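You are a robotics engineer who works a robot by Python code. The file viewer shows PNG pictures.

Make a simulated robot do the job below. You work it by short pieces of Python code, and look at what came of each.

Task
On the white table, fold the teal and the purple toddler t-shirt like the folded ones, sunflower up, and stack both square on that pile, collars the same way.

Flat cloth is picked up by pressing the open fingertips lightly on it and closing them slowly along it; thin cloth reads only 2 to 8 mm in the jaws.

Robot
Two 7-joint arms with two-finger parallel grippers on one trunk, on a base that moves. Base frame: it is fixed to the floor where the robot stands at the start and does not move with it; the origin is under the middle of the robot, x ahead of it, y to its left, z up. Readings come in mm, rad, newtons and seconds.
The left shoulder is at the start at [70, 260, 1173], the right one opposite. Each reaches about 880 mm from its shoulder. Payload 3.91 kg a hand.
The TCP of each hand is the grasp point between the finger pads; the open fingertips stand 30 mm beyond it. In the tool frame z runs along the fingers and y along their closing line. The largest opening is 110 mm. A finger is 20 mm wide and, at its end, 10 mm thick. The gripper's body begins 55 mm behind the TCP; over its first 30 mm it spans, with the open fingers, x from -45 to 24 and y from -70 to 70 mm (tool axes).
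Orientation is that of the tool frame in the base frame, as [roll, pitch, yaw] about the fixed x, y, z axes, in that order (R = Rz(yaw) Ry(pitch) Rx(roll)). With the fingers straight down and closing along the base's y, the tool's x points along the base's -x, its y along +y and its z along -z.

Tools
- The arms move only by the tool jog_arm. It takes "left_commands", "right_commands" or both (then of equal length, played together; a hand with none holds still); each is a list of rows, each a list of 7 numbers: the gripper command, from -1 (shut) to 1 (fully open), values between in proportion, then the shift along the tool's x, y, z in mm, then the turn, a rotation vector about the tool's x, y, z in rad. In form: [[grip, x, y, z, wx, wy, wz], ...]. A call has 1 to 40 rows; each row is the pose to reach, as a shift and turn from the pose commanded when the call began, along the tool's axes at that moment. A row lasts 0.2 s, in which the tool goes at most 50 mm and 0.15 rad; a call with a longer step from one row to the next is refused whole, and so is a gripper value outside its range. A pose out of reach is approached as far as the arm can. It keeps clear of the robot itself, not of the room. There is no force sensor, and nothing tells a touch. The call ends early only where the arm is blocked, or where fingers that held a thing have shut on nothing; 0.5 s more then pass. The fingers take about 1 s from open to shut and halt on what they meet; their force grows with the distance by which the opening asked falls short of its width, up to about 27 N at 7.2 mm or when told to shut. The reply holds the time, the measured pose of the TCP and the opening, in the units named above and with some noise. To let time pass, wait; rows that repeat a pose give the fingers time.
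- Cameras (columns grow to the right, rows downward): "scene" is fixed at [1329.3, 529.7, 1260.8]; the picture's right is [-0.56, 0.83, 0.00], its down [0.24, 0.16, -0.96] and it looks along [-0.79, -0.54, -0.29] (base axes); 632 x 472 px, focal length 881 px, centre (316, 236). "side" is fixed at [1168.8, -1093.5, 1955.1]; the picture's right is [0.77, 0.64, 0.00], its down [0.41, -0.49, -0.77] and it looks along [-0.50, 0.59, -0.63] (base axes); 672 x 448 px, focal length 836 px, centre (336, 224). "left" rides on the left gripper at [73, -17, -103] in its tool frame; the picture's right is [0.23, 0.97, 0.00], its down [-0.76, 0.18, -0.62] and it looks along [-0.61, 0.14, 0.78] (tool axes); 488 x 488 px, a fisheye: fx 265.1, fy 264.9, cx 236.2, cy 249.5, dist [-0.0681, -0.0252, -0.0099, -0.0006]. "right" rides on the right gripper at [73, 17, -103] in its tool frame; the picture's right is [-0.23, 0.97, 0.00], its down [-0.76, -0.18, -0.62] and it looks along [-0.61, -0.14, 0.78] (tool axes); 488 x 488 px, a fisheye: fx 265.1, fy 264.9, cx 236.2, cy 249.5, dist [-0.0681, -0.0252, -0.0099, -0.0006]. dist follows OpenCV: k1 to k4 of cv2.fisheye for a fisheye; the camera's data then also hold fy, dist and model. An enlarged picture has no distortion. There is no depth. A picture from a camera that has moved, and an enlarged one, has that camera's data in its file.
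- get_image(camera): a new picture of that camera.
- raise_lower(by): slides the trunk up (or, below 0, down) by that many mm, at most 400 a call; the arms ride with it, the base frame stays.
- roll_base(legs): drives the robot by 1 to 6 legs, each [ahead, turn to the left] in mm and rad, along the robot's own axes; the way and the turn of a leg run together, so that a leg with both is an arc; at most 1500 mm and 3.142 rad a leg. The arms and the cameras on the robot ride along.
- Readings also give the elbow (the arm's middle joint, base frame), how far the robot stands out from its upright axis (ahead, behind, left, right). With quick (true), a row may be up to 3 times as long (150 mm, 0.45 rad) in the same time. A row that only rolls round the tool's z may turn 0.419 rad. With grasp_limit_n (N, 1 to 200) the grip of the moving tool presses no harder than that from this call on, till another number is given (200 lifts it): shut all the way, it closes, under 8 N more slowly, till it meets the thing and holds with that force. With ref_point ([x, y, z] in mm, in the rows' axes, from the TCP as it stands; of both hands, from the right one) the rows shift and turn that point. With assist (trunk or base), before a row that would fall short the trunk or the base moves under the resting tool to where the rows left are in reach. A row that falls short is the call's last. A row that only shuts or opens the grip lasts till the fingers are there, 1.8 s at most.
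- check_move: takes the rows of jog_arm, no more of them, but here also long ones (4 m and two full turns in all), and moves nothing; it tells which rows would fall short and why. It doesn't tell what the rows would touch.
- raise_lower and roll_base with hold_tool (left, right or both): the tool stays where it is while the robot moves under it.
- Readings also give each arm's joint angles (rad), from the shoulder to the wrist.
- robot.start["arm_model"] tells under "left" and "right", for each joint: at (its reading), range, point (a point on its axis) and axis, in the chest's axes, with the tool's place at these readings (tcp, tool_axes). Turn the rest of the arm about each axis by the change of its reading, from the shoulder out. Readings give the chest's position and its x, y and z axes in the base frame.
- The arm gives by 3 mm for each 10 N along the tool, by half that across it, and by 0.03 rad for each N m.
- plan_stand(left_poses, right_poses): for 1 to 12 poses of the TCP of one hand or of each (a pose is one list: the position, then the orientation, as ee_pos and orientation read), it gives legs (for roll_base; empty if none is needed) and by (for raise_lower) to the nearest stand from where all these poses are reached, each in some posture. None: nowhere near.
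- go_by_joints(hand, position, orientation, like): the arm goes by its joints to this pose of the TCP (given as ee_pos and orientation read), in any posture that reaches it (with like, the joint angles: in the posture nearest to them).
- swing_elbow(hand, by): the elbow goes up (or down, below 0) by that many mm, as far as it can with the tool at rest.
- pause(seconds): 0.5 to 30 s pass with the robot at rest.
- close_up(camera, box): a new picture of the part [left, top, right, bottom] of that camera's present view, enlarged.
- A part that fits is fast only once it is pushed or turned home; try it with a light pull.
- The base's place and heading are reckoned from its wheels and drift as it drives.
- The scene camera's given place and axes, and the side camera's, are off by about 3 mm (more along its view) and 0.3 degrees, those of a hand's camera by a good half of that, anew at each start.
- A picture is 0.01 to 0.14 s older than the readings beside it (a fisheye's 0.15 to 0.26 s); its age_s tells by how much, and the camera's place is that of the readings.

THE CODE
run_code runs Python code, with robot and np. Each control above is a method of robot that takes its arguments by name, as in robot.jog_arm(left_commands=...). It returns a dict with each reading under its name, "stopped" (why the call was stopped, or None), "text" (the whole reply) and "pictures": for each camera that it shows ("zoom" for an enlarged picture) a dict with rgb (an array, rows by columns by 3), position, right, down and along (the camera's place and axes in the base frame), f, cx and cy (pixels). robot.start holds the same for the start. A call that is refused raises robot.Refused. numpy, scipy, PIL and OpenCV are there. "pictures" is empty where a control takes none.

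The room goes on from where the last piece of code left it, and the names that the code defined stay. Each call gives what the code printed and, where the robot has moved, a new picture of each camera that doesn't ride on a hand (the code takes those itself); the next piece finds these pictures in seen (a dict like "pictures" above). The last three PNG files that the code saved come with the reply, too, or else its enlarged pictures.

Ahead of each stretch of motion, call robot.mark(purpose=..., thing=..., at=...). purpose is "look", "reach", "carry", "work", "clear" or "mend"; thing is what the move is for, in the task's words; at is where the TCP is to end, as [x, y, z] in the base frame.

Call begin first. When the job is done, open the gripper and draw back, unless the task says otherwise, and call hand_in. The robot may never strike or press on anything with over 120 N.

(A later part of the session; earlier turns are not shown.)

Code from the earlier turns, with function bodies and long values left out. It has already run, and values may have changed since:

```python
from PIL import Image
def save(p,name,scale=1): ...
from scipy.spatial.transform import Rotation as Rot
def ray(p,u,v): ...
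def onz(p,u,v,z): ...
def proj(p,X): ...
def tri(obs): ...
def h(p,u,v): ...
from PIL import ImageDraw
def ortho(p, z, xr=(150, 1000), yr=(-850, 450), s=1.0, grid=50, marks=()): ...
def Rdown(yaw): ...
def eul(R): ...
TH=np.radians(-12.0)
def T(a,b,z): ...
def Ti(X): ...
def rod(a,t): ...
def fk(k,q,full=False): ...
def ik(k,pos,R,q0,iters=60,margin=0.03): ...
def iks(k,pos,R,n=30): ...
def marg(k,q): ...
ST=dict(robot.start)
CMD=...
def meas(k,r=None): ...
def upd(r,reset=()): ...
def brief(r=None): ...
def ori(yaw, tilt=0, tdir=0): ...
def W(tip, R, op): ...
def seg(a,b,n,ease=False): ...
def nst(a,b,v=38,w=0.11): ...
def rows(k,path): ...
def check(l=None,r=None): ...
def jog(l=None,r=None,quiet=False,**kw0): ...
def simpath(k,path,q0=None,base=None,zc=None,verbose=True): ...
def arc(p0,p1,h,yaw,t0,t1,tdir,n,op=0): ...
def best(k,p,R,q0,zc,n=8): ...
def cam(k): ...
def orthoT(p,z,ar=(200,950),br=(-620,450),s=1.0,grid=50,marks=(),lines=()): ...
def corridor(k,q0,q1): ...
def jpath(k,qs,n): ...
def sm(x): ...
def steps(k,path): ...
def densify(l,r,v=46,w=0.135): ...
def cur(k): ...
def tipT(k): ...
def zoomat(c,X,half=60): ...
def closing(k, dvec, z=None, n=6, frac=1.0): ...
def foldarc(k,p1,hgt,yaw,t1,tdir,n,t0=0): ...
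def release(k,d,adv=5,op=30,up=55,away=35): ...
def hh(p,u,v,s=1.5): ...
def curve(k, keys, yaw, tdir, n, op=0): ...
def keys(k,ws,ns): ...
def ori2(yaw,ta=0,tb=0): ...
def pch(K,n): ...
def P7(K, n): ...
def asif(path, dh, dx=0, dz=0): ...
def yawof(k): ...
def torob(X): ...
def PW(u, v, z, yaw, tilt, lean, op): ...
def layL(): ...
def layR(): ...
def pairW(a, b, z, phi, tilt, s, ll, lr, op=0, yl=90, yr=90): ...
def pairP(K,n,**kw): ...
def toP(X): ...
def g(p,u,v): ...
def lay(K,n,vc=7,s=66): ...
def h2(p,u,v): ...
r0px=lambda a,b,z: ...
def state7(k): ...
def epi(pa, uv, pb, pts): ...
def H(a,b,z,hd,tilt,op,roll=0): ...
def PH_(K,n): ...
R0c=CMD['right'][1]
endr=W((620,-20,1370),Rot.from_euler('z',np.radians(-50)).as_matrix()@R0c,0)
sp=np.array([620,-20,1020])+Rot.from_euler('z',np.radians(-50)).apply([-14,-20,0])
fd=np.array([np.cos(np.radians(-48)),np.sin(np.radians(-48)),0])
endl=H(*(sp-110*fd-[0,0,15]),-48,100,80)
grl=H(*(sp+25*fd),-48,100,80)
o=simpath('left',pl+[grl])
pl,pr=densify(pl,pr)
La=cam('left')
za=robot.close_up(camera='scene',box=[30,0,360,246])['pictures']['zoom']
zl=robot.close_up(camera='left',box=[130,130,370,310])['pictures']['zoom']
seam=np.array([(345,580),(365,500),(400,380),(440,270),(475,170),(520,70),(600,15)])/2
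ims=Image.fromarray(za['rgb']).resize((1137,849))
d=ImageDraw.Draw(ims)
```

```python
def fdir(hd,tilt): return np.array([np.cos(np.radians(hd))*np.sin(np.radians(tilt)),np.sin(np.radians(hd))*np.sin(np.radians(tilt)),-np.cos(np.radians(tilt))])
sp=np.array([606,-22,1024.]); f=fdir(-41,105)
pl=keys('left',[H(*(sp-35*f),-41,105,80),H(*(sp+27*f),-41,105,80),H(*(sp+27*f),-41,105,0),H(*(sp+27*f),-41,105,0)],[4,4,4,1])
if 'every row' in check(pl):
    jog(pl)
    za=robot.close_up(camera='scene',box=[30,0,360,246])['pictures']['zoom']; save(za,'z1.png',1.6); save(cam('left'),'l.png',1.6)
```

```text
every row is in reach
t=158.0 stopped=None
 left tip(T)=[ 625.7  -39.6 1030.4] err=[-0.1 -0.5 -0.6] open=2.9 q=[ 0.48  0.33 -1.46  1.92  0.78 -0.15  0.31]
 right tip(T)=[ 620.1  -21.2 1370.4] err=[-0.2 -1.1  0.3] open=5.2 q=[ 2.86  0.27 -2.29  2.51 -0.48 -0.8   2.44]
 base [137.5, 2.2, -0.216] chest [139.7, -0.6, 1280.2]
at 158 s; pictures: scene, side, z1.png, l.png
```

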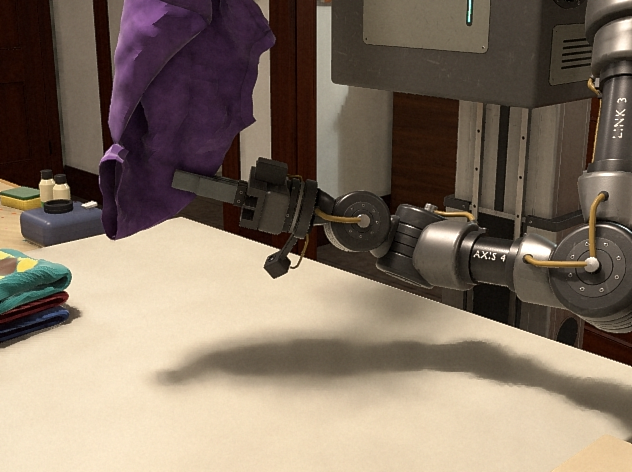

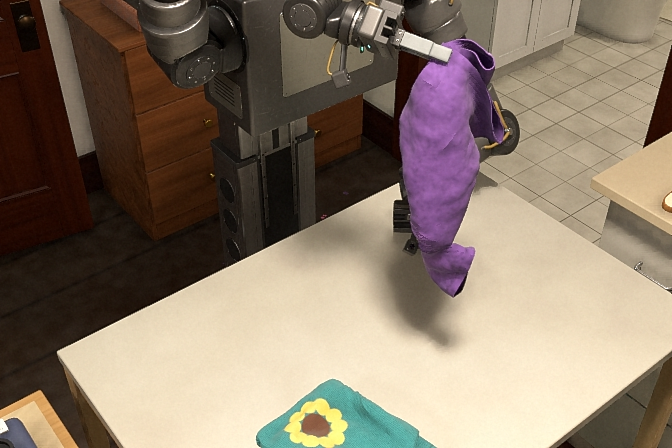

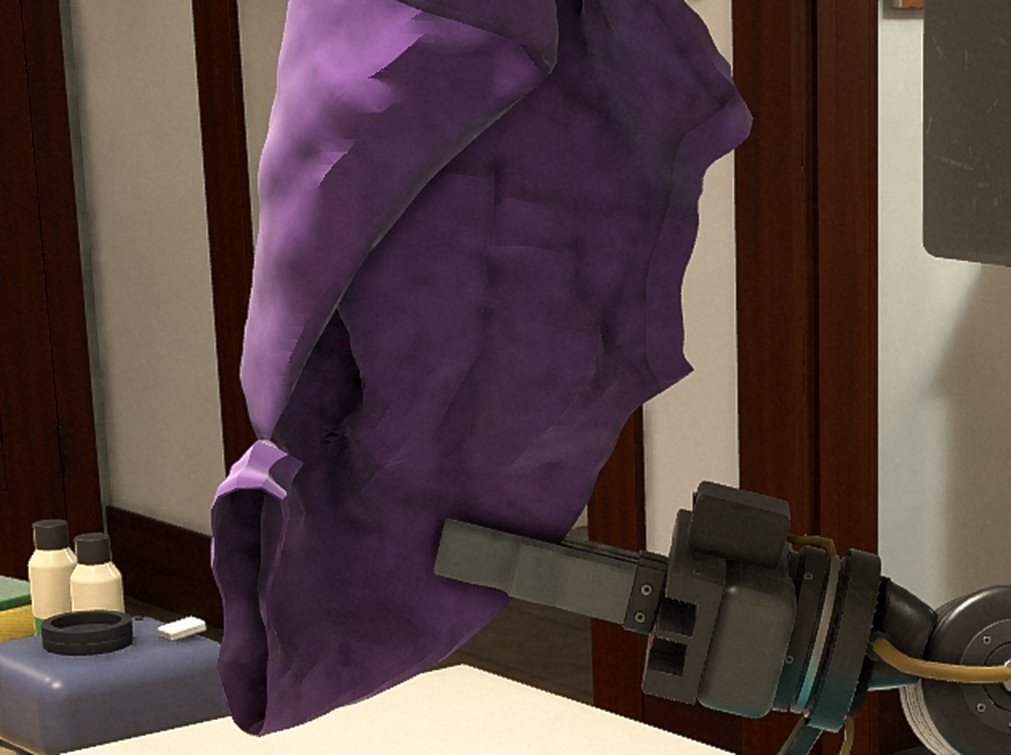

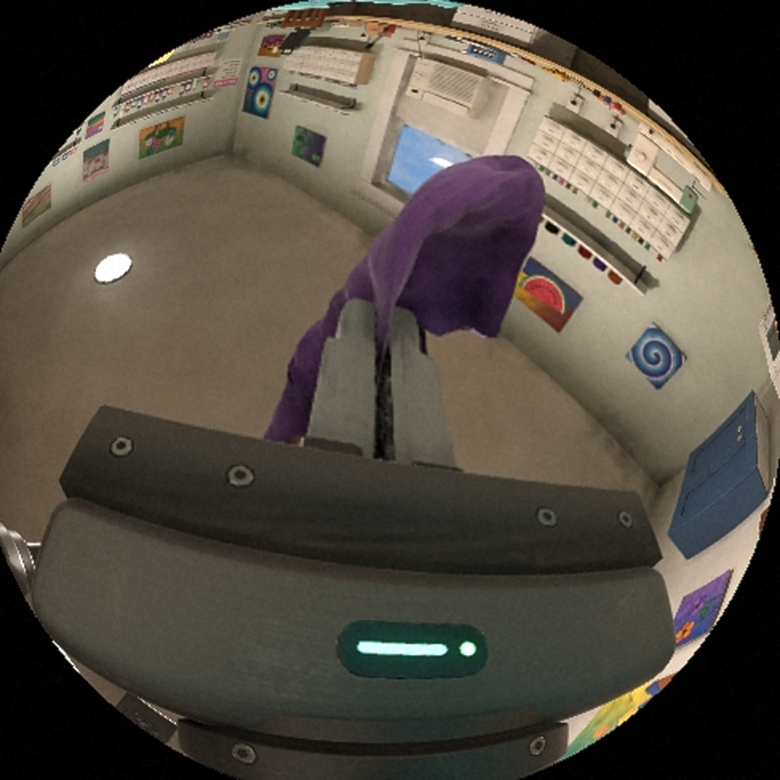

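```python
tl=tipT('left')
KL=[(*tl,-41,105,0),(630,30,1130,-50,92,0),(630,75,1240,-62,72,0),(630,95,1340,-72,58,0)]
pl=PH_(KL,20)
midr=W((615,-130,1365),Rot.from_euler('z',np.radians(-20)).as_matrix()@R0c,0); endr=W((600,-190,1340),Rot.from_euler('z',np.radians(0)).as_matrix()@R0c,0)
pr=seg(cur('right'),midr,10)+seg(midr,endr,10)
print([round(np.linalg.norm(a[0]+30*a[1][:,2]-b[0]-30*b[1][:,2])) for a,b in zip(pl,pr)])
o=simpath('left',pl); print([round(float(x[3]),2) for x in o]); simpath('right',pr)
pl,pr=densify(pl,pr); check(pl,pr)
```

```text
[324, 311, 298, 288, 279, 271, 265, 261, 259, 259, 256, 254, 254, 255, 258, 262, 267, 273, 279, 287]
left max err 0.1 mm 0.000 rad, min margin 0.11 bad [] q0 [ 0.51  0.38 -1.45  1.99  0.74 -0.22  0.34] qend [ 2.05  0.81 -1.44  2.06 -0.76  0.3   2.  ]
[0.52, 0.45, 0.38, 0.32, 0.27, 0.22, 0.18, 0.15, 0.12, 0.11, 0.12, 0.13, 0.15, 0.18, 0.22, 0.26, 0.3, 0.35, 0.4, 0.45]
right max err 5.8 mm 0.009 rad, min margin 0.03 bad [0, 1, 2] q0 [ 2.91  0.31 -2.54  2.48 -0.07 -0.74  2.1 ] qend [ 2.18  1.29 -1.93  2.05 -0.17  0.71  1.02]
every row is in reach
at 158 s; pictures: scene, side
```

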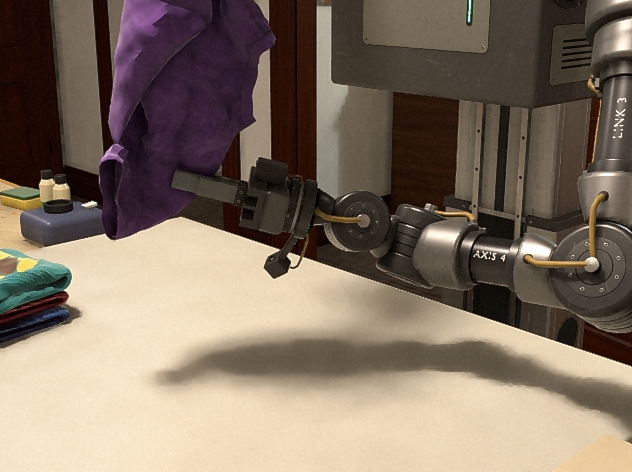

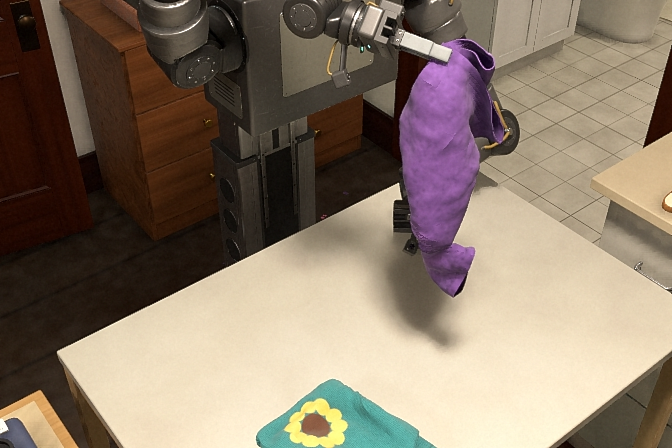

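```python
robot.mark(purpose='work',thing='purple t-shirt',at=[float(x) for x in pl[-1][0]])
jog(pl,pr)
save(cam('side'),'s1.png',1.5)
w=cur('right'); wo=(w[0],w[1],80.)
pre=H(570,-190,1120,65,92,80)
pr=seg(w,wo,3)+[wo]+seg(wo,W((590,-215,1290),w[1],80),3); pr+=seg(pr[-1],pre,7,True)
_,pr=densify(None,pr)
if 'every row' in check(r=pr):
    robot.mark(purpose='reach',thing='purple t-shirt',at=[float(x) for x in pre[0]])
    jog(r=pr); r=robot.pause(seconds=1.5); upd(r)
    save(cam('right'),'r.png',2)
```

```text
t=162.7 stopped=None
 left tip(T)=[ 630.    94.4 1340. ] err=[-0.  -0.6  0. ] open=2.9 q=[ 2.08  0.82 -1.48  2.07 -0.74  0.31  2.01]
 right tip(T)=[ 599.8 -190.5 1339.8] err=[-0.4 -0.4 -0.2] open=5.2 q=[ 2.34  1.27 -2.14  2.07 -0.08  0.7   1.05]
 base [137.5, 2.2, -0.216] chest [139.9, -0.3, 1280.3]
every row is in reach
t=167.9 stopped=None
 left tip(T)=[ 629.9   94.  1339.7] err=[-0.2 -0.9 -0.2] open=2.9 q=[ 2.09  0.82 -1.48  2.07 -0.73  0.31  2.01]
 right tip(T)=[ 569.7 -190.4 1120.1] err=[-0.4 -0.3  0.1] open=80.2 q=[ 1.42  1.37 -2.14  2.26  0.43  0.35  1.1 ]
 base [137.5, 2.2, -0.216] chest [139.7, -0.7, 1279.2]
at 169 s; pictures: scene, side, s1.png, r.png
```

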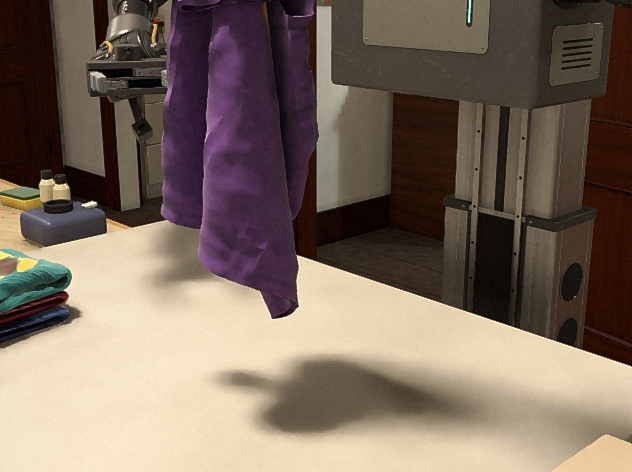

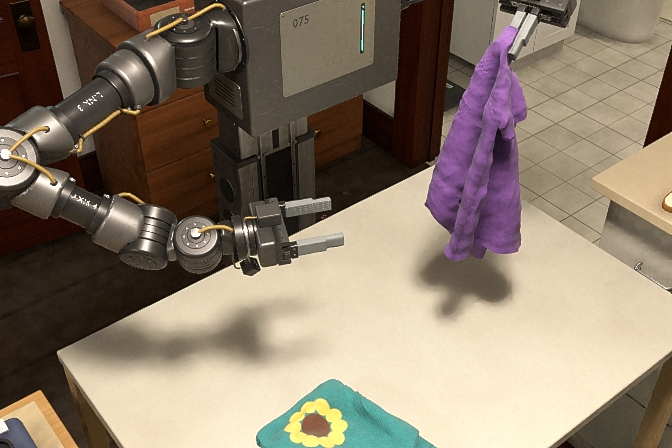

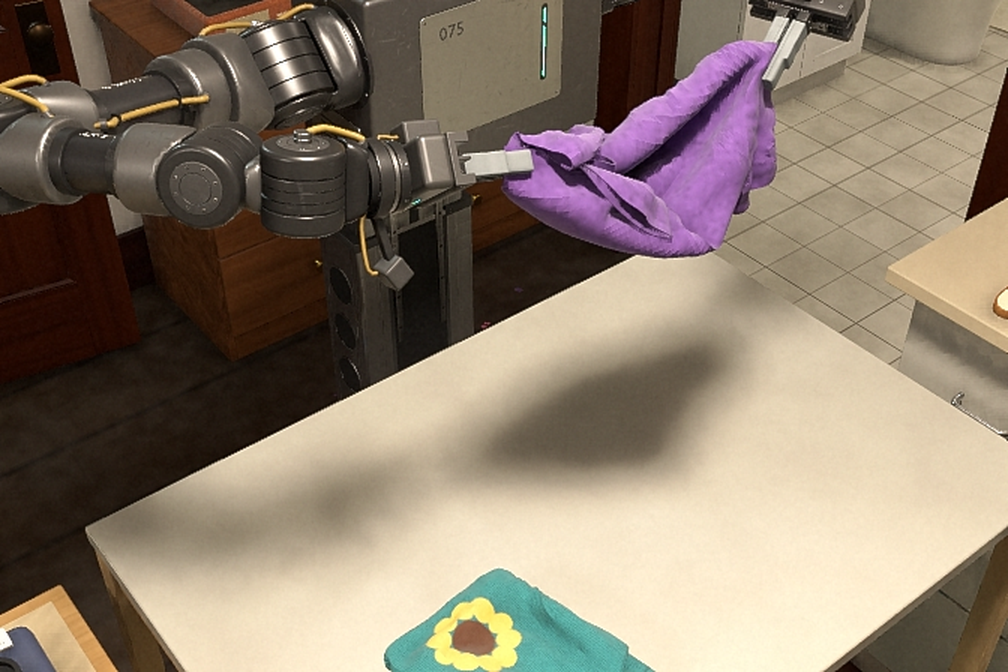

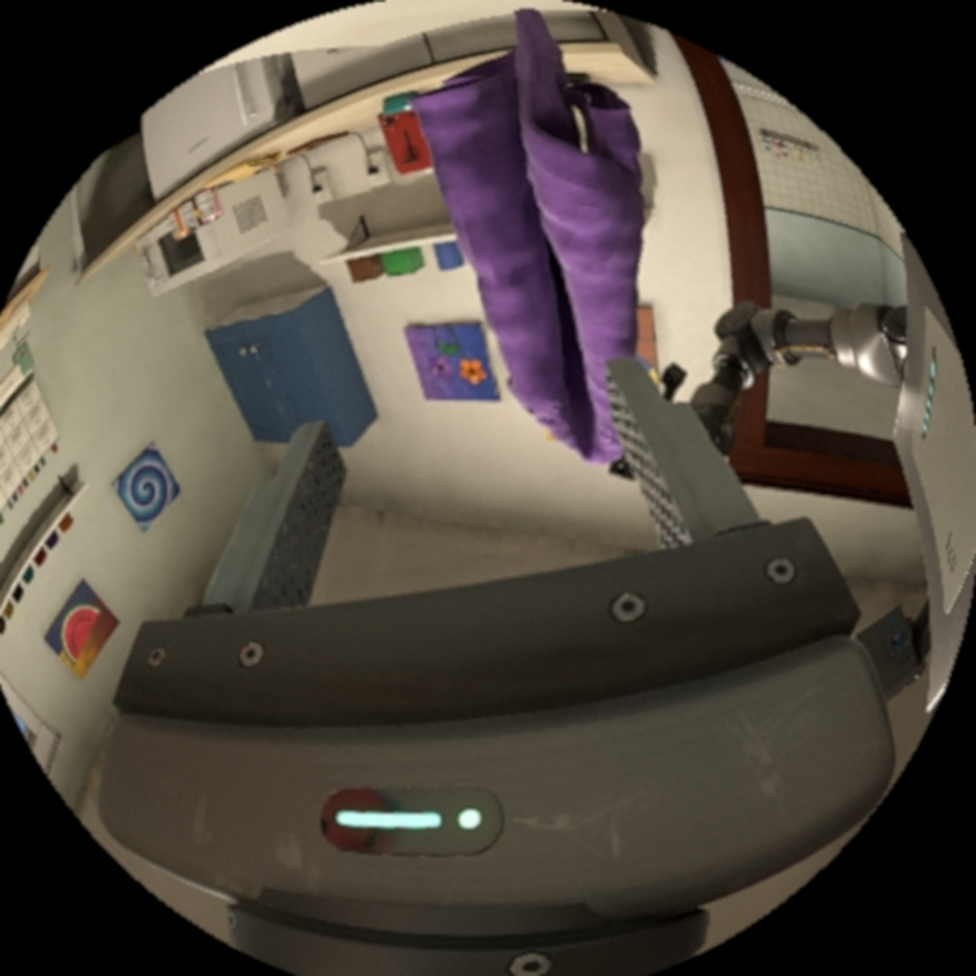

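```python
za=robot.close_up(camera='scene',box=[30,0,460,322])['pictures']['zoom']; save(za,'z1.png',1.9)
zb=robot.close_up(camera='side',box=[380,130,580,265])['pictures']['zoom']; save(zb,'z2.png',1.6)
zc_=robot.close_up(camera='side',box=[390,10,590,145])['pictures']['zoom']; save(zc_,'z3.png',1.6)
```

```text
at 175 s; pictures: z1.png, z2.png, z3.png
```

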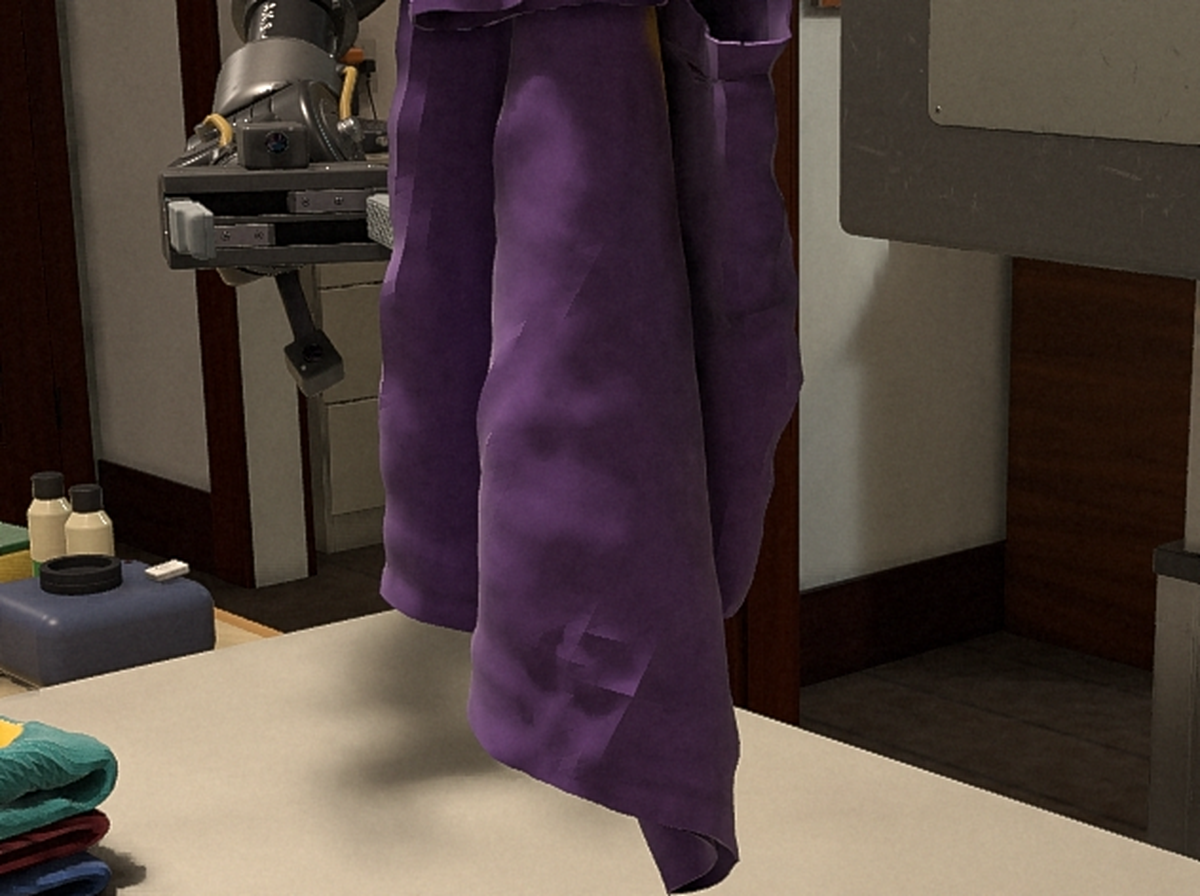

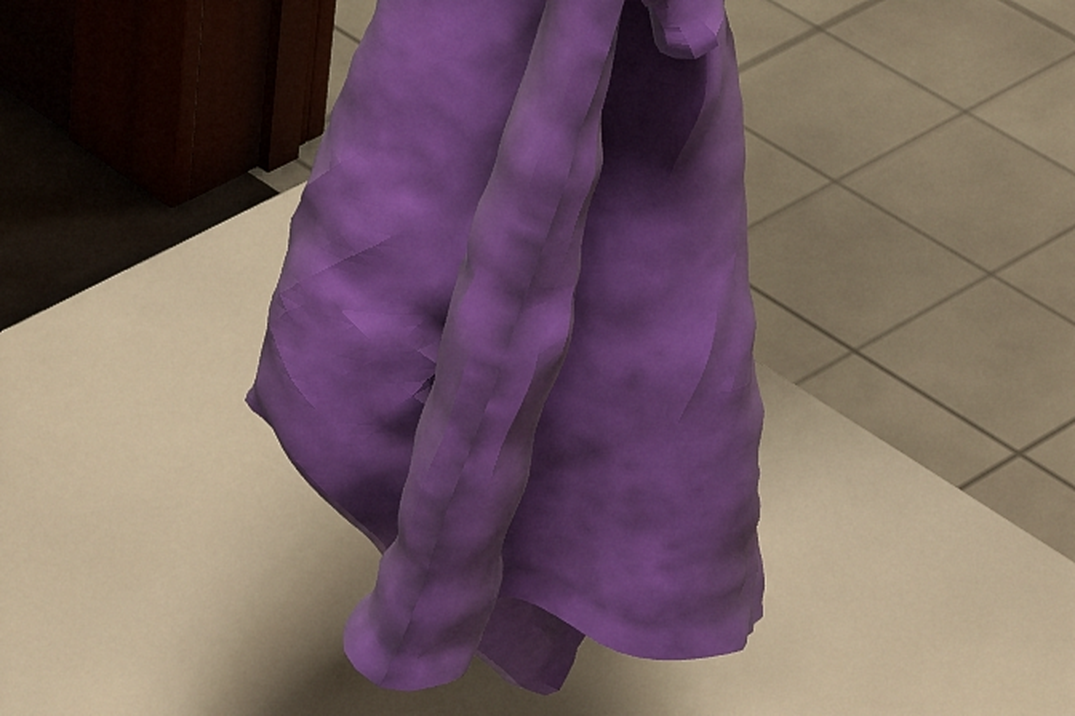

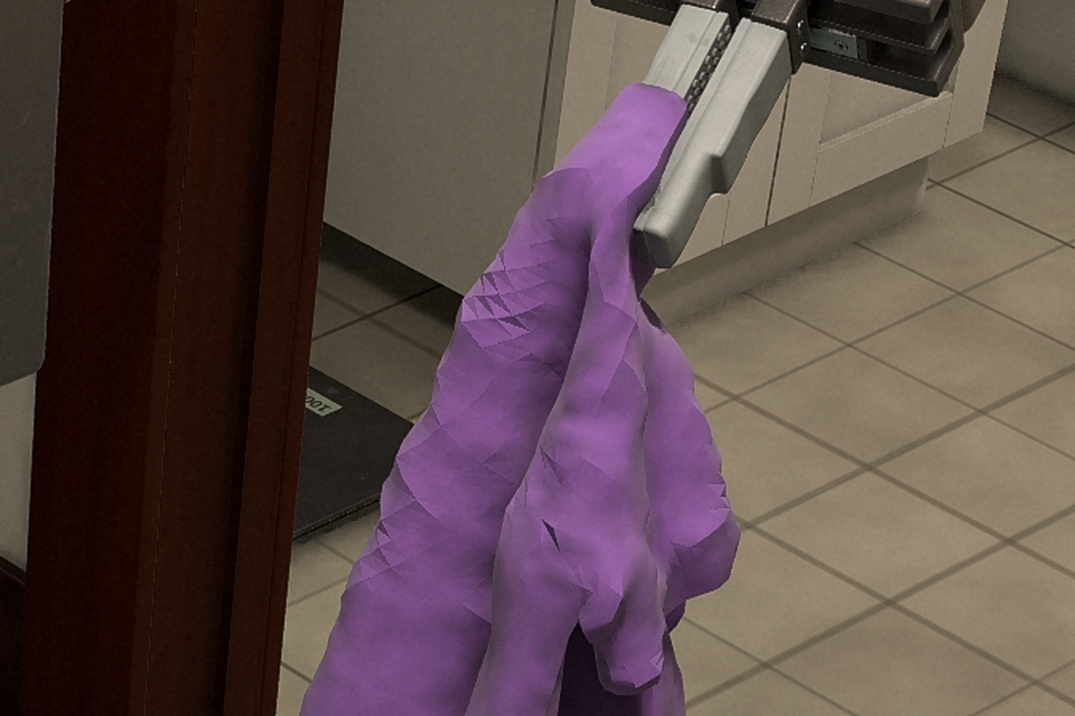

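```python
zr=robot.close_up(camera='right',box=[190,20,350,230])['pictures']['zoom']; save(zr,'z1.png',2.2)
save(cam('left'),'l.png',2)
```

```text
at 175 s; pictures: z1.png, l.png
```

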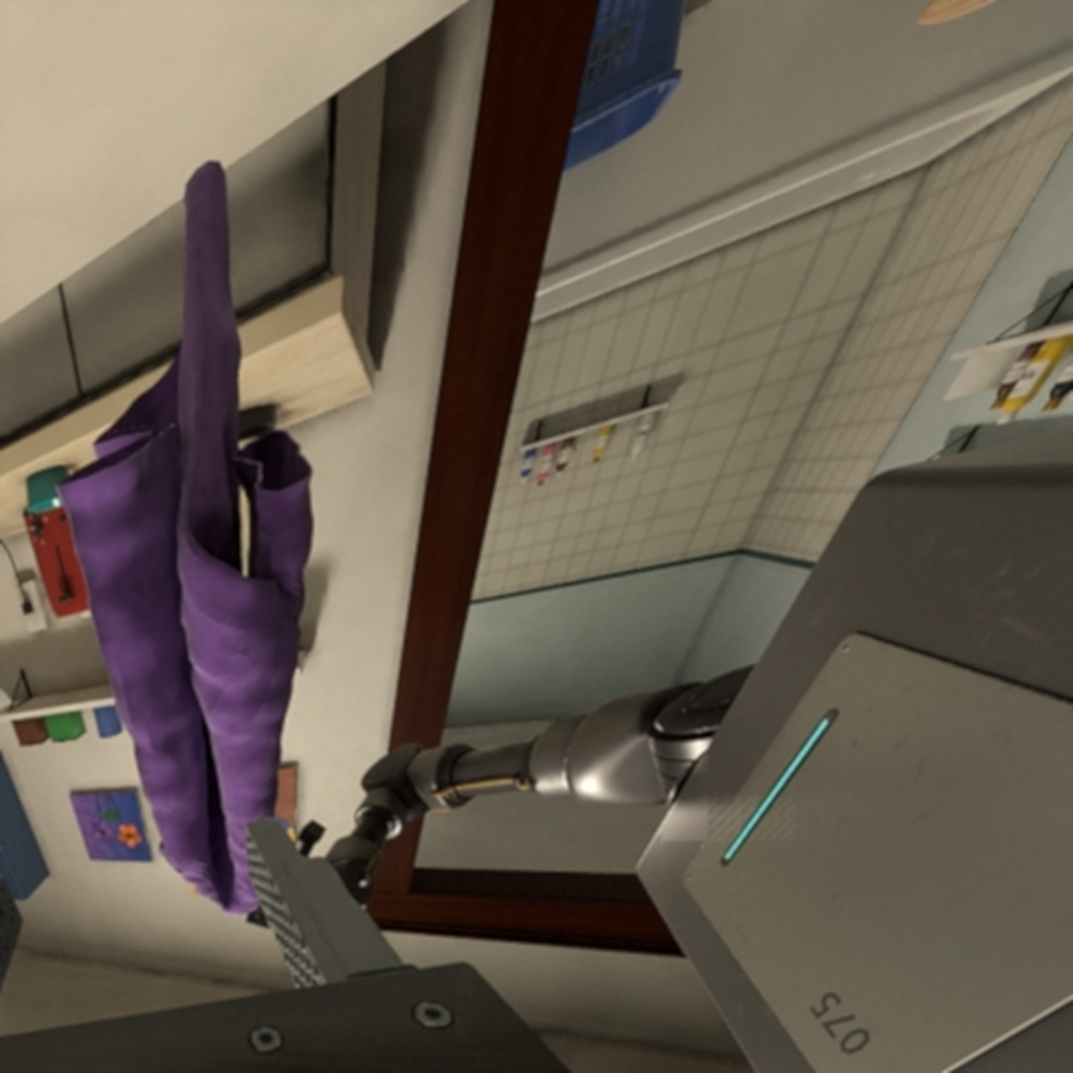

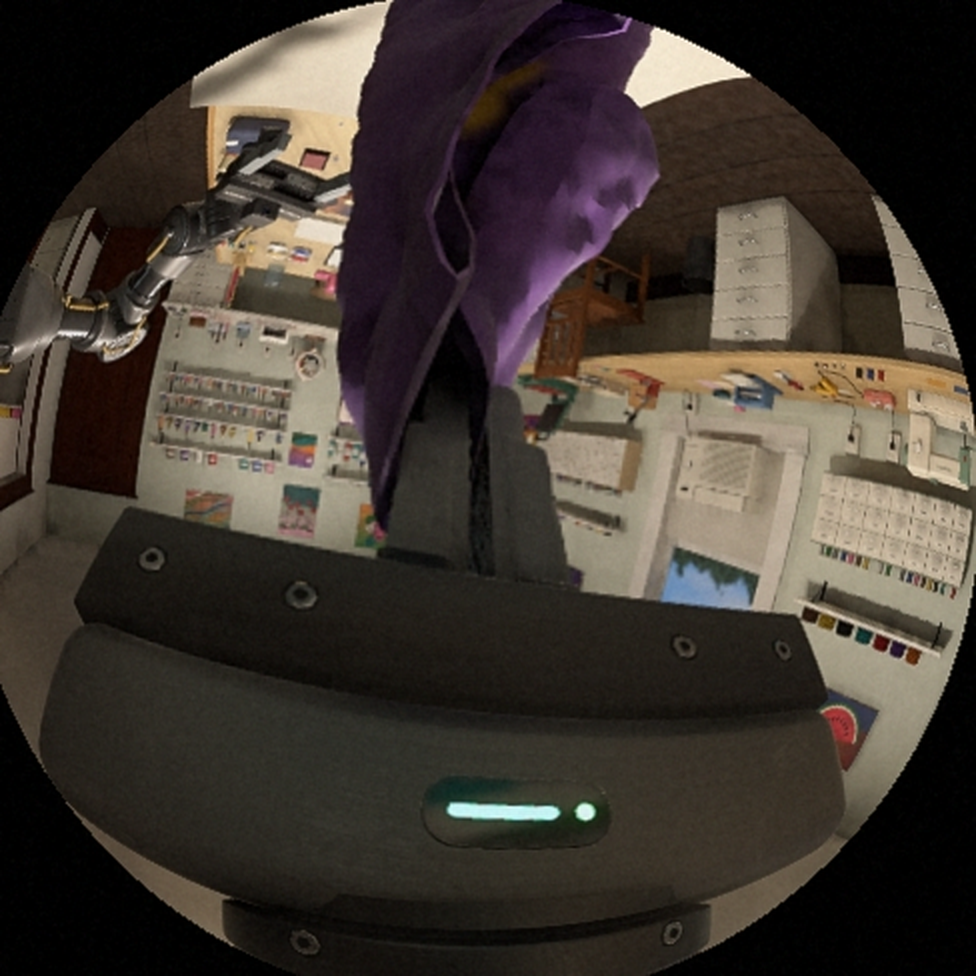

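```python
KL=[(630,95,1340,-72,58,0),(620,120,1335,-82,25,0),(610,150,1325,-90,-12,0)]
pl=PH_(KL,12); pl,_=densify(pl,None)
check(pl)
for zc in (1280,1360,1425):
    o=simpath('left',pl,zc=zc); print([round(float(x[3]),2) for x in o])
# end of the laying, for a few stands
for ax in (137,80,30):
  for zc in (1280,1360,1425):
    b=[*T(ax,29,0)[:2],TH]
    K=[(840,60,1235,0,55,141,0,0),(760,60,1170,0,55,141,0,0),(620,60,1040,0,50,141,0,0),(490,60,910,0,40,141,0,0),(395,60,822,0,28,141,0,0)]
    l,r=pairP(K,8,yl=-90,yr=90)
    ol=simpath('left',l[:1]*3+l,[2,0.6,-1.8,1.9,-0.7,0,2.],b,zc,False)[3:]; orr=simpath('right',r[:1]*3+r,[2,0.6,-1.8,1.9,-0.7,0,2.],b,zc,False)[3:]
    print(ax,zc,'L',[(round(o[1]),round(float(o[3]),2)) for o in ol[::2]+ol[-1:]],'R',[(round(o[1]),round(float(o[3]),2)) for o in orr[::2]+orr[-1:]])
```

```text
every row is in reach
left max err 0.0 mm 0.000 rad, min margin 0.18 bad [] q0 [ 2.13  0.77 -1.5   2.   -0.8   0.4   1.97] qend [ 2.68 -0.06 -2.31  1.51 -1.28  1.11  1.18]
[0.51, 0.57, 0.51, 0.44, 0.38, 0.32, 0.27, 0.23, 0.21, 0.2, 0.19, 0.18]
left max err 0.1 mm 0.000 rad, min margin 0.19 bad [] q0 [ 1.99  0.81 -1.56  2.12 -0.73  0.23  1.91] qend [ 2.49  0.06 -2.12  1.69 -1.28  0.85  1.41]
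[0.39, 0.44, 0.49, 0.51, 0.44, 0.38, 0.32, 0.28, 0.24, 0.22, 0.2, 0.19]
left max err 0.0 mm 0.000 rad, min margin 0.20 bad [] q0 [ 1.86  0.82 -1.61  2.17 -0.68  0.11  1.81] qend [ 2.34  0.1  -2.06  1.8  -1.27  0.67  1.54]
[0.34, 0.38, 0.41, 0.45, 0.48, 0.42, 0.36, 0.31, 0.27, 0.24, 0.22, 0.2]
137 1280 L [(0, 0.39), (0, 0.14), (39, 0.03), (45, 0.03), (45, 0.03)] R [(0, 0.36), (0, 0.16), (22, 0.03), (37, 0.03), (33, 0.03)]
137 1360 L [(0, 0.43), (0, 0.1), (42, 0.03), (60, 0.03), (65, 0.03)] R [(0, 0.38), (0, 0.08), (21, 0.03), (34, 0.03), (40, 0.03)]
137 1425 L [(0, 0.44), (0, 0.07), (26, 0.03), (0, 0.2), (0, 0.23)] R [(0, 0.41), (0, 0.06), (39, 0.03), (61, 0.03), (9, 0.03)]
80 1280 L [(0, 0.49), (0, 0.29), (5, 0.03), (31, 0.03), (35, 0.03)] R [(0, 0.46), (0, 0.24), (0, 0.05), (14, 0.03), (13, 0.03)]
80 1360 L [(0, 0.47), (0, 0.32), (8, 0.03), (14, 0.03), (7, 0.03)] R [(0, 0.46), (0, 0.22), (4, 0.03), (28, 0.03), (6, 0.03)]
80 1425 L [(0, 0.44), (0, 0.42), (2, 0.03), (0, 0.07), (0, 0.05)] R [(0, 0.44), (0, 0.26), (2, 0.03), (0, 0.03), (0, 0.07)]
30 1280 L [(0, 0.48), (0, 0.42), (0, 0.13), (3, 0.03), (1, 0.03)] R [(0, 0.48), (0, 0.35), (0, 0.1), (0, 0.06), (0, 0.05)]
30 1360 L [(0, 0.45), (0, 0.44), (0, 0.14), (0, 0.12), (0, 0.17)] R [(0, 0.46), (0, 0.41), (0, 0.06), (0, 0.09), (0, 0.13)]
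30 1425 L [(0, 0.43), (0, 0.42), (0, 0.37), (0, 0.19), (0, 0.15)] R [(0, 0.43), (0, 0.45), (0, 0.21), (0, 0.33), (0, 0.27)]
at 175 s; pictures: scene, side
```

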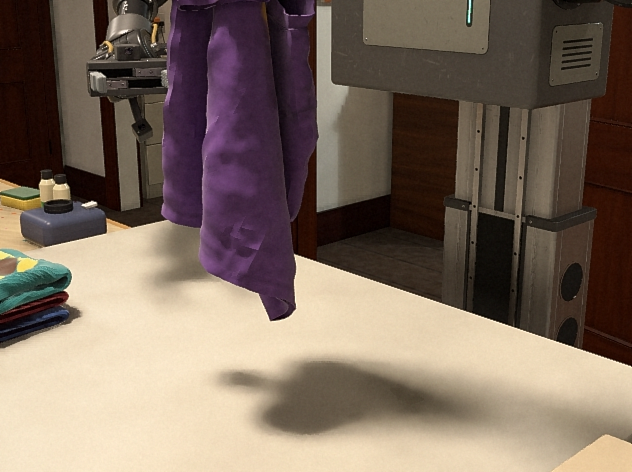

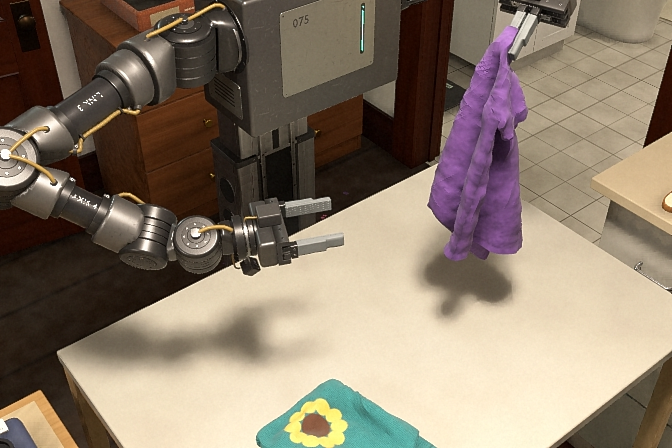

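```python
robot.mark(purpose='work',thing='purple t-shirt',at=[float(x) for x in pl[-1][0]])
jog(pl)
za=robot.close_up(camera='scene',box=[60,0,490,322])['pictures']['zoom']; save(za,'z1.png',1.7)
zb=robot.close_up(camera='side',box=[330,0,660,250])['pictures']['zoom']; save(zb,'z2.png',1.8)
save(cam('right'),'r.png',2)
```

```text
t=177.8 stopped=None
 left tip(T)=[ 610.2  150.2 1325.5] err=[0.1 0.1 0.5] open=2.9 q=[ 2.68 -0.05 -2.31  1.53 -1.28  1.1   1.19]
 right tip(T)=[ 569.9 -190.4 1120.2] err=[-0.2 -0.4  0.2] open=80.2 q=[ 1.42  1.37 -2.14  2.26  0.43  0.36  1.1 ]
 base [137.5, 2.2, -0.216] chest [140.0, 0.1, 1280.2]
at 179 s; pictures: scene, side, z1.png, z2.png, r.png
```

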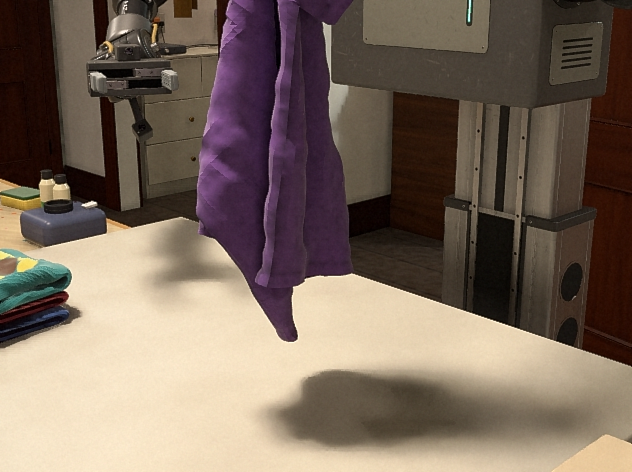

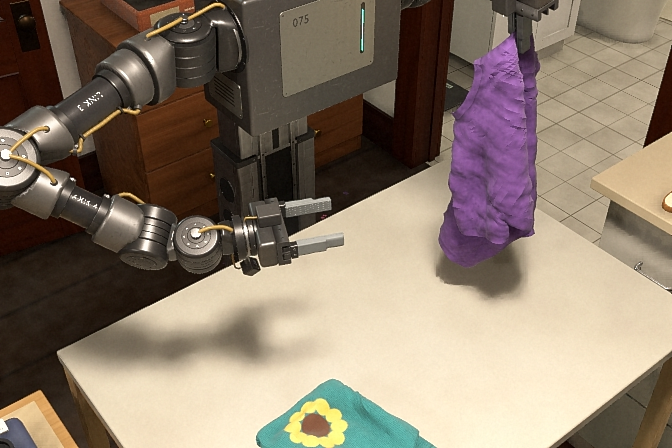

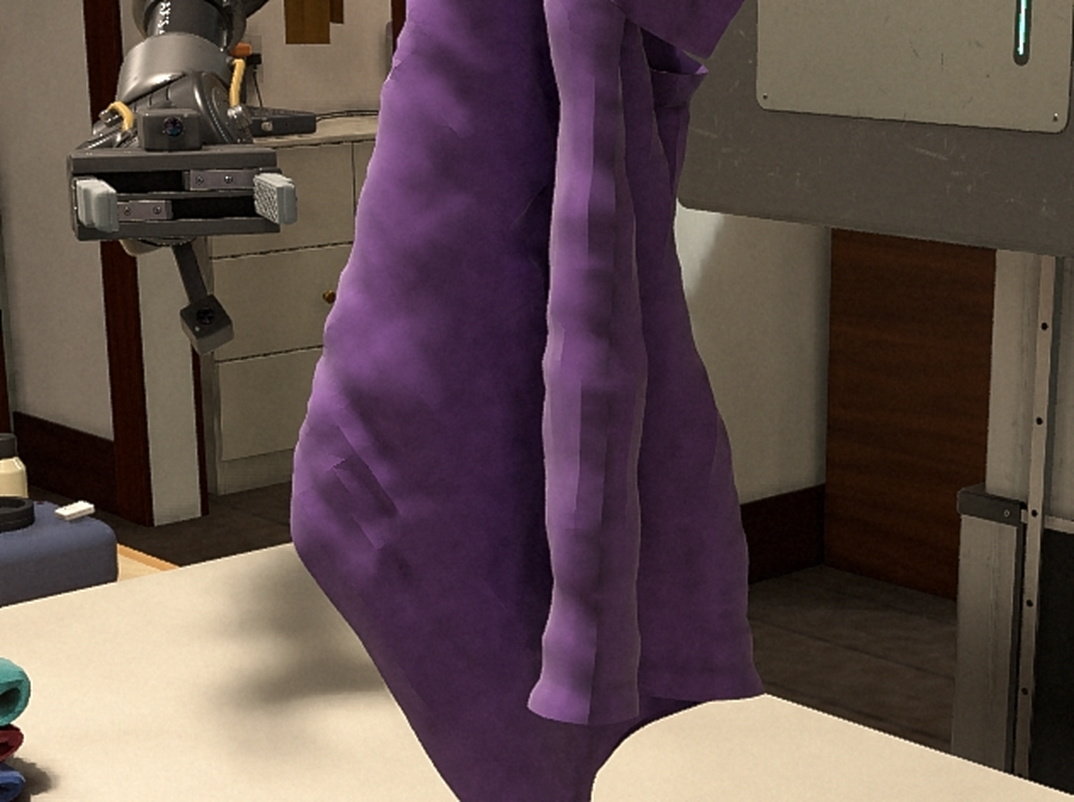

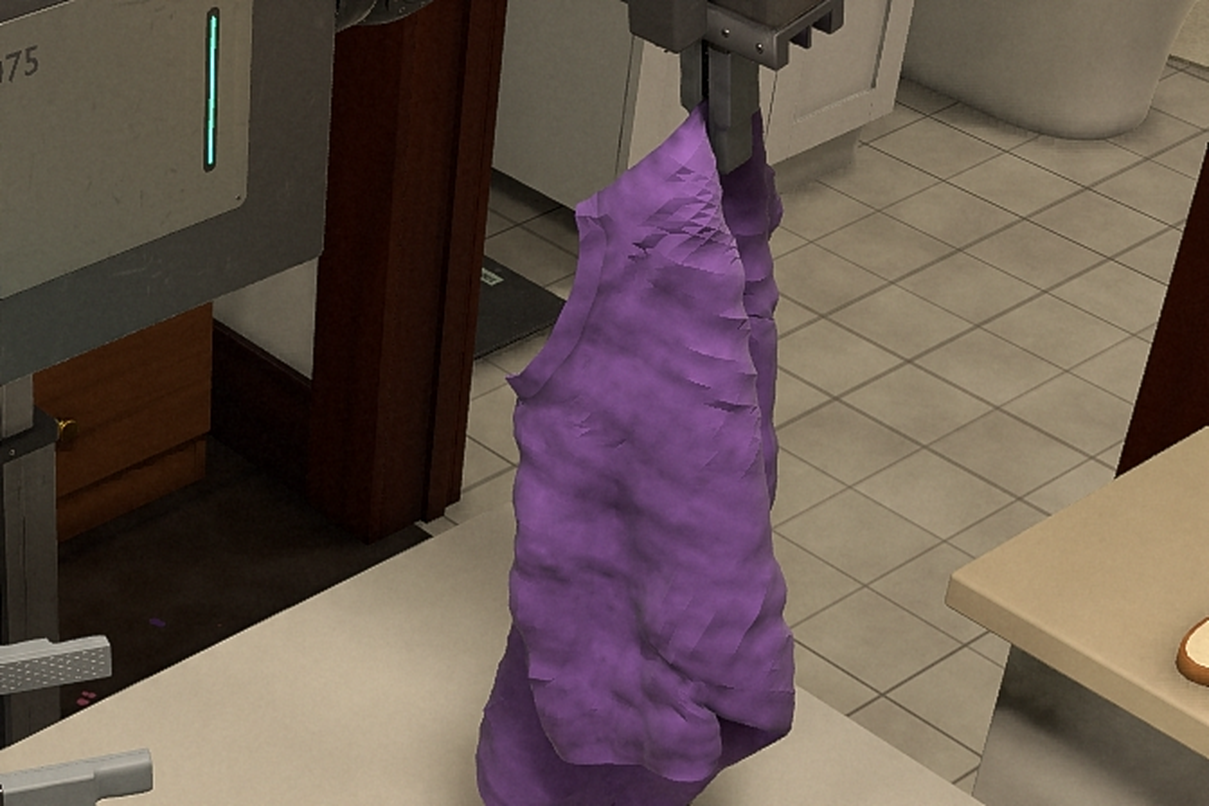

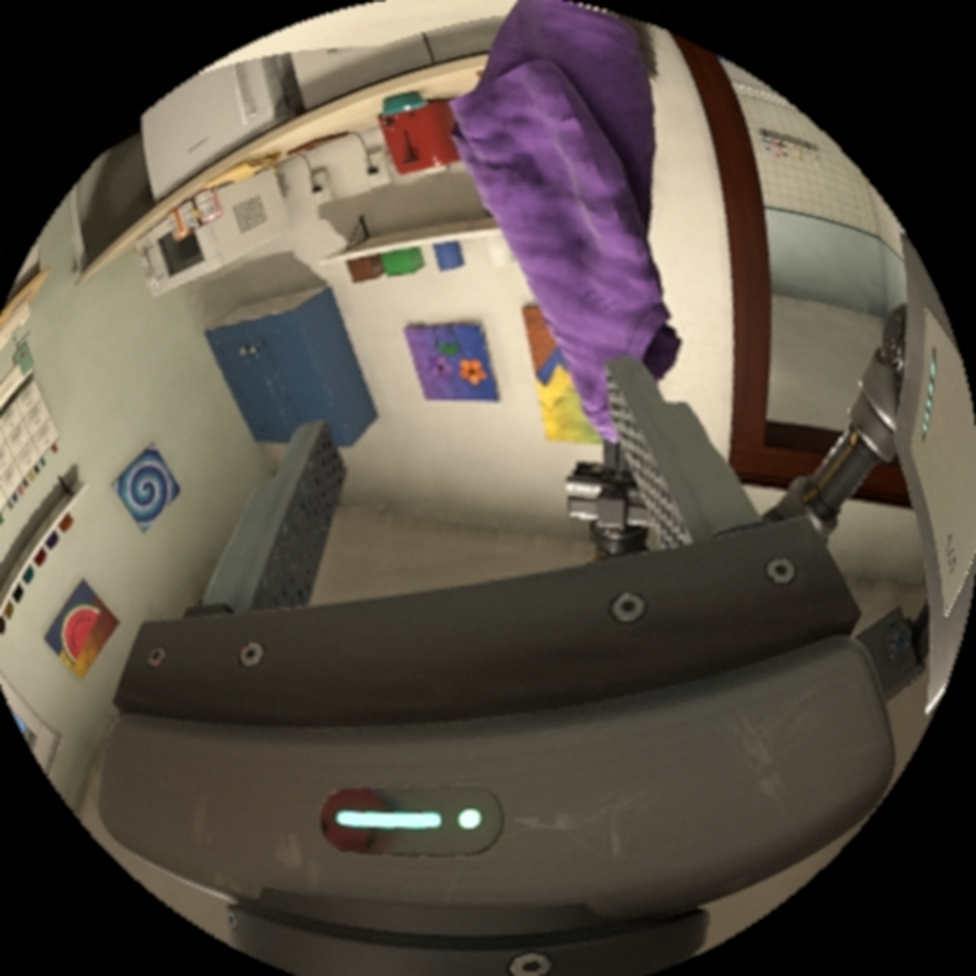

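```python
import time; time.sleep(3)
zb=robot.close_up(camera='side',box=[400,70,580,260])['pictures']['zoom']; save(zb,'z2.png',2)
zr=robot.close_up(camera='right',box=[225,40,345,200])['pictures']['zoom']; save(zr,'z1.png',2.2)
za=robot.close_up(camera='scene',box=[130,0,430,224])['pictures']['zoom']; save(za,'z3.png',1.5)
```

```text
at 183 s; pictures: z2.png, z1.png, z3.png
```

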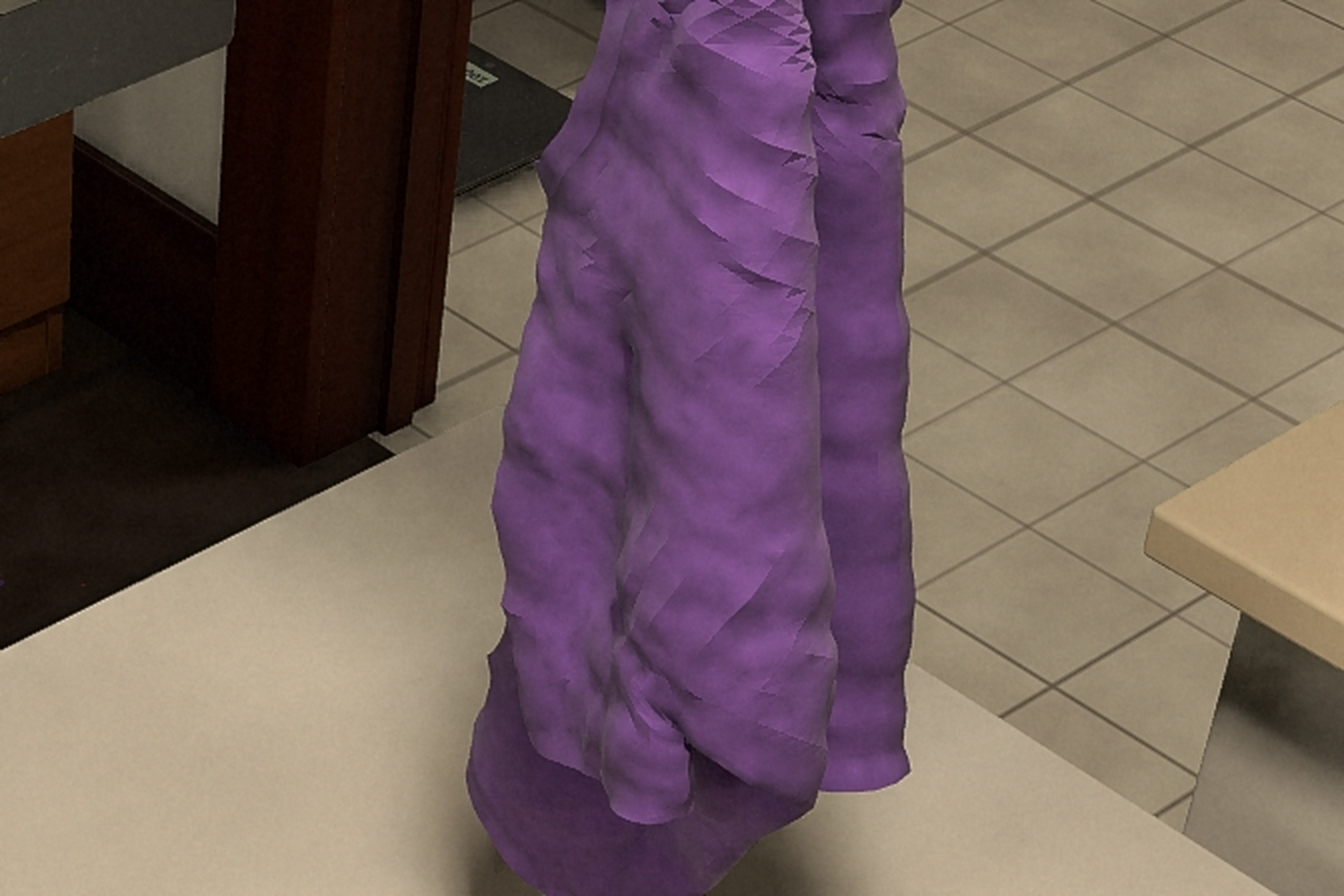

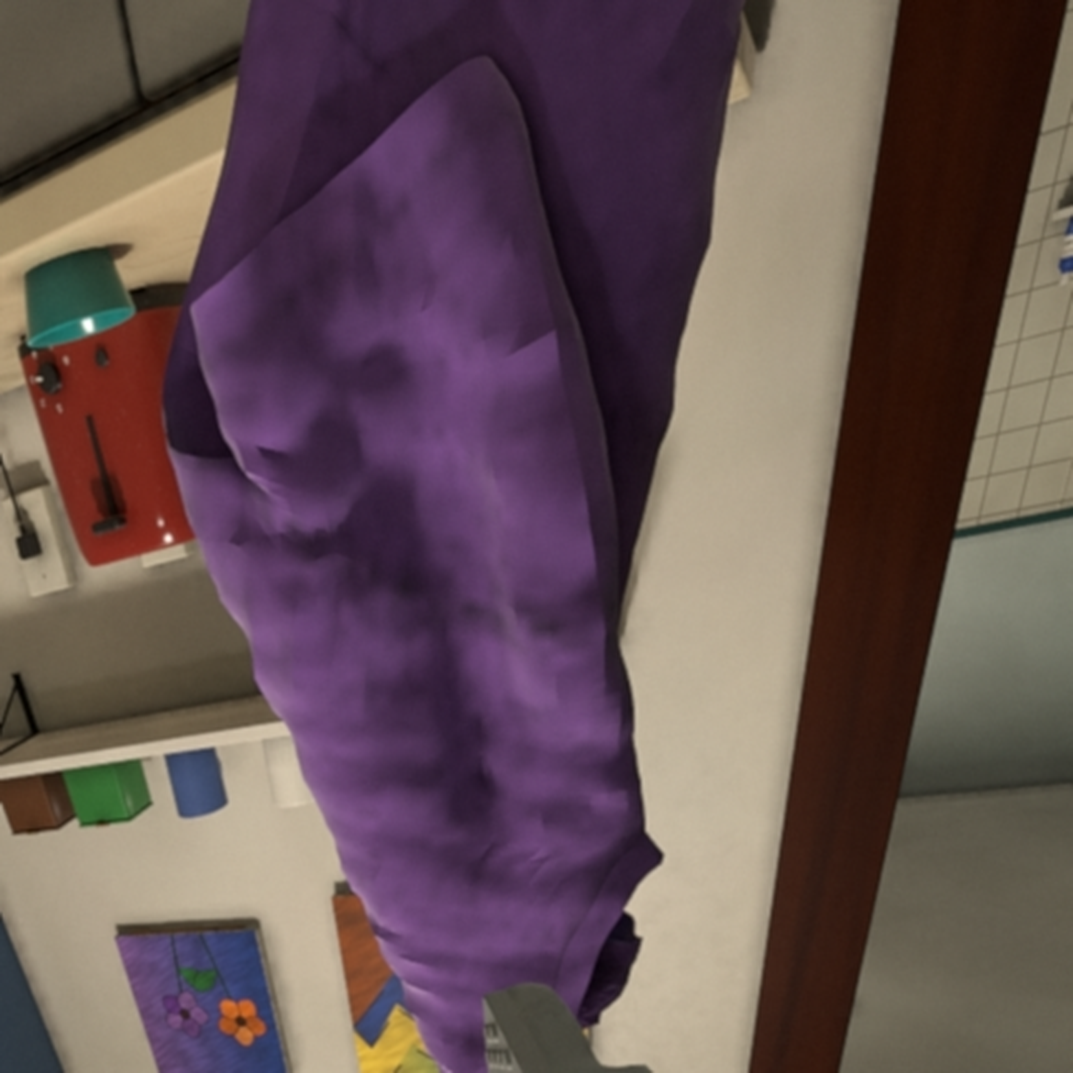

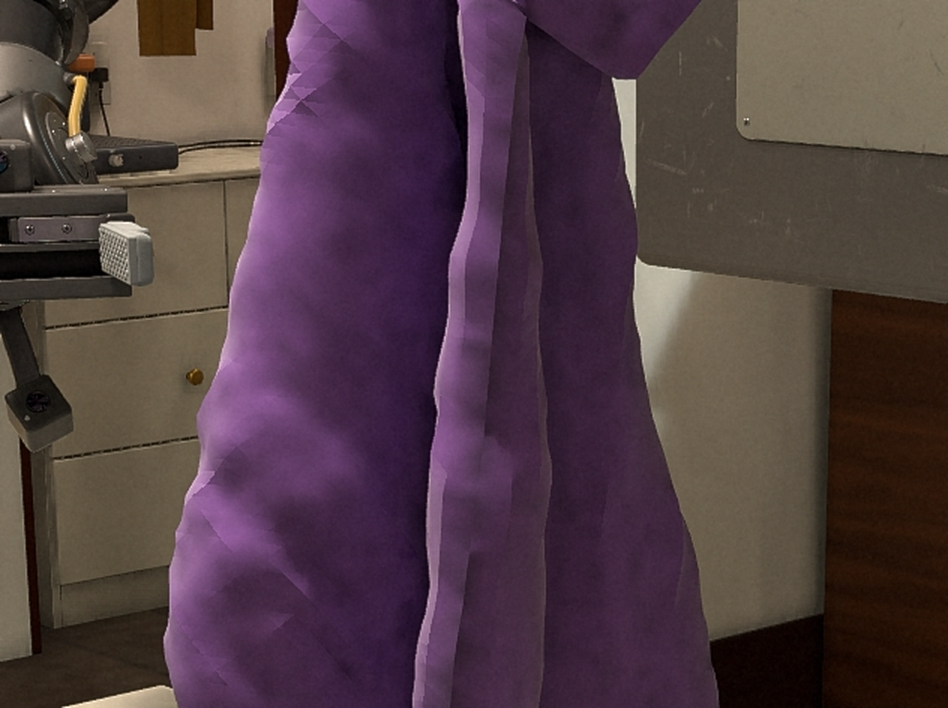

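```python
er=np.array([(662,857),(643,810),(632,720),(618,630),(612,500),(595,390),(560,260),(525,120),(487,57)])/2.2
prev=None;sacc=0
for uv in ((537,162),(546,210),(534,300),(515,370),(503,440),(493,510),(503,605),(522,700),(545,755)):
    X,e=epi(zb,np.array(uv)/2,zr,er); sacc+=0 if prev is None else np.linalg.norm(X-prev); prev=X
    print(uv,Ti(X).round(0),round(e,1),(proj(zr,X)*2.2).round(0),round(sacc))
for n,o in {'armpit':[(zb,680/2,728/2),(zr,265/2.2,490/2.2)],'cuff under':[(zb,685/2,812/2),(zr,192/2.2,305/2.2)]}.items():
    X,e=tri(o); print(n,Ti(X).round(0),e)
```

```text
(537, 162) [ 529.  107. 1206.] 7.9 [675. 869.] 0
(546, 210) [ 538.  105. 1191.] 0.2 [653. 834.] 18
(534, 300) [ 544.   97. 1158.] 0.3 [636. 756.] 52
(515, 370) [ 547.   87. 1133.] 0.1 [627. 688.] 79
(503, 440) [ 551.   81. 1106.] 0.4 [617. 603.] 107
(493, 510) [ 553.   77. 1077.] 0.3 [611. 494.] 136
(503, 605) [ 563.   78. 1037.] 0.5 [579. 329.] 177
(522, 700) [576.  80. 997.] 0.2 [531. 142.] 219
(545, 755) [589.  82. 978.] 5.2 [477.  51.] 243
armpit [ 663.   66. 1051.] [2.6, 2.6]
cuff under [ 673.   67. 1007.] [4.3, 4.3]
at 183 s; pictures: none, as the robot has not moved
```

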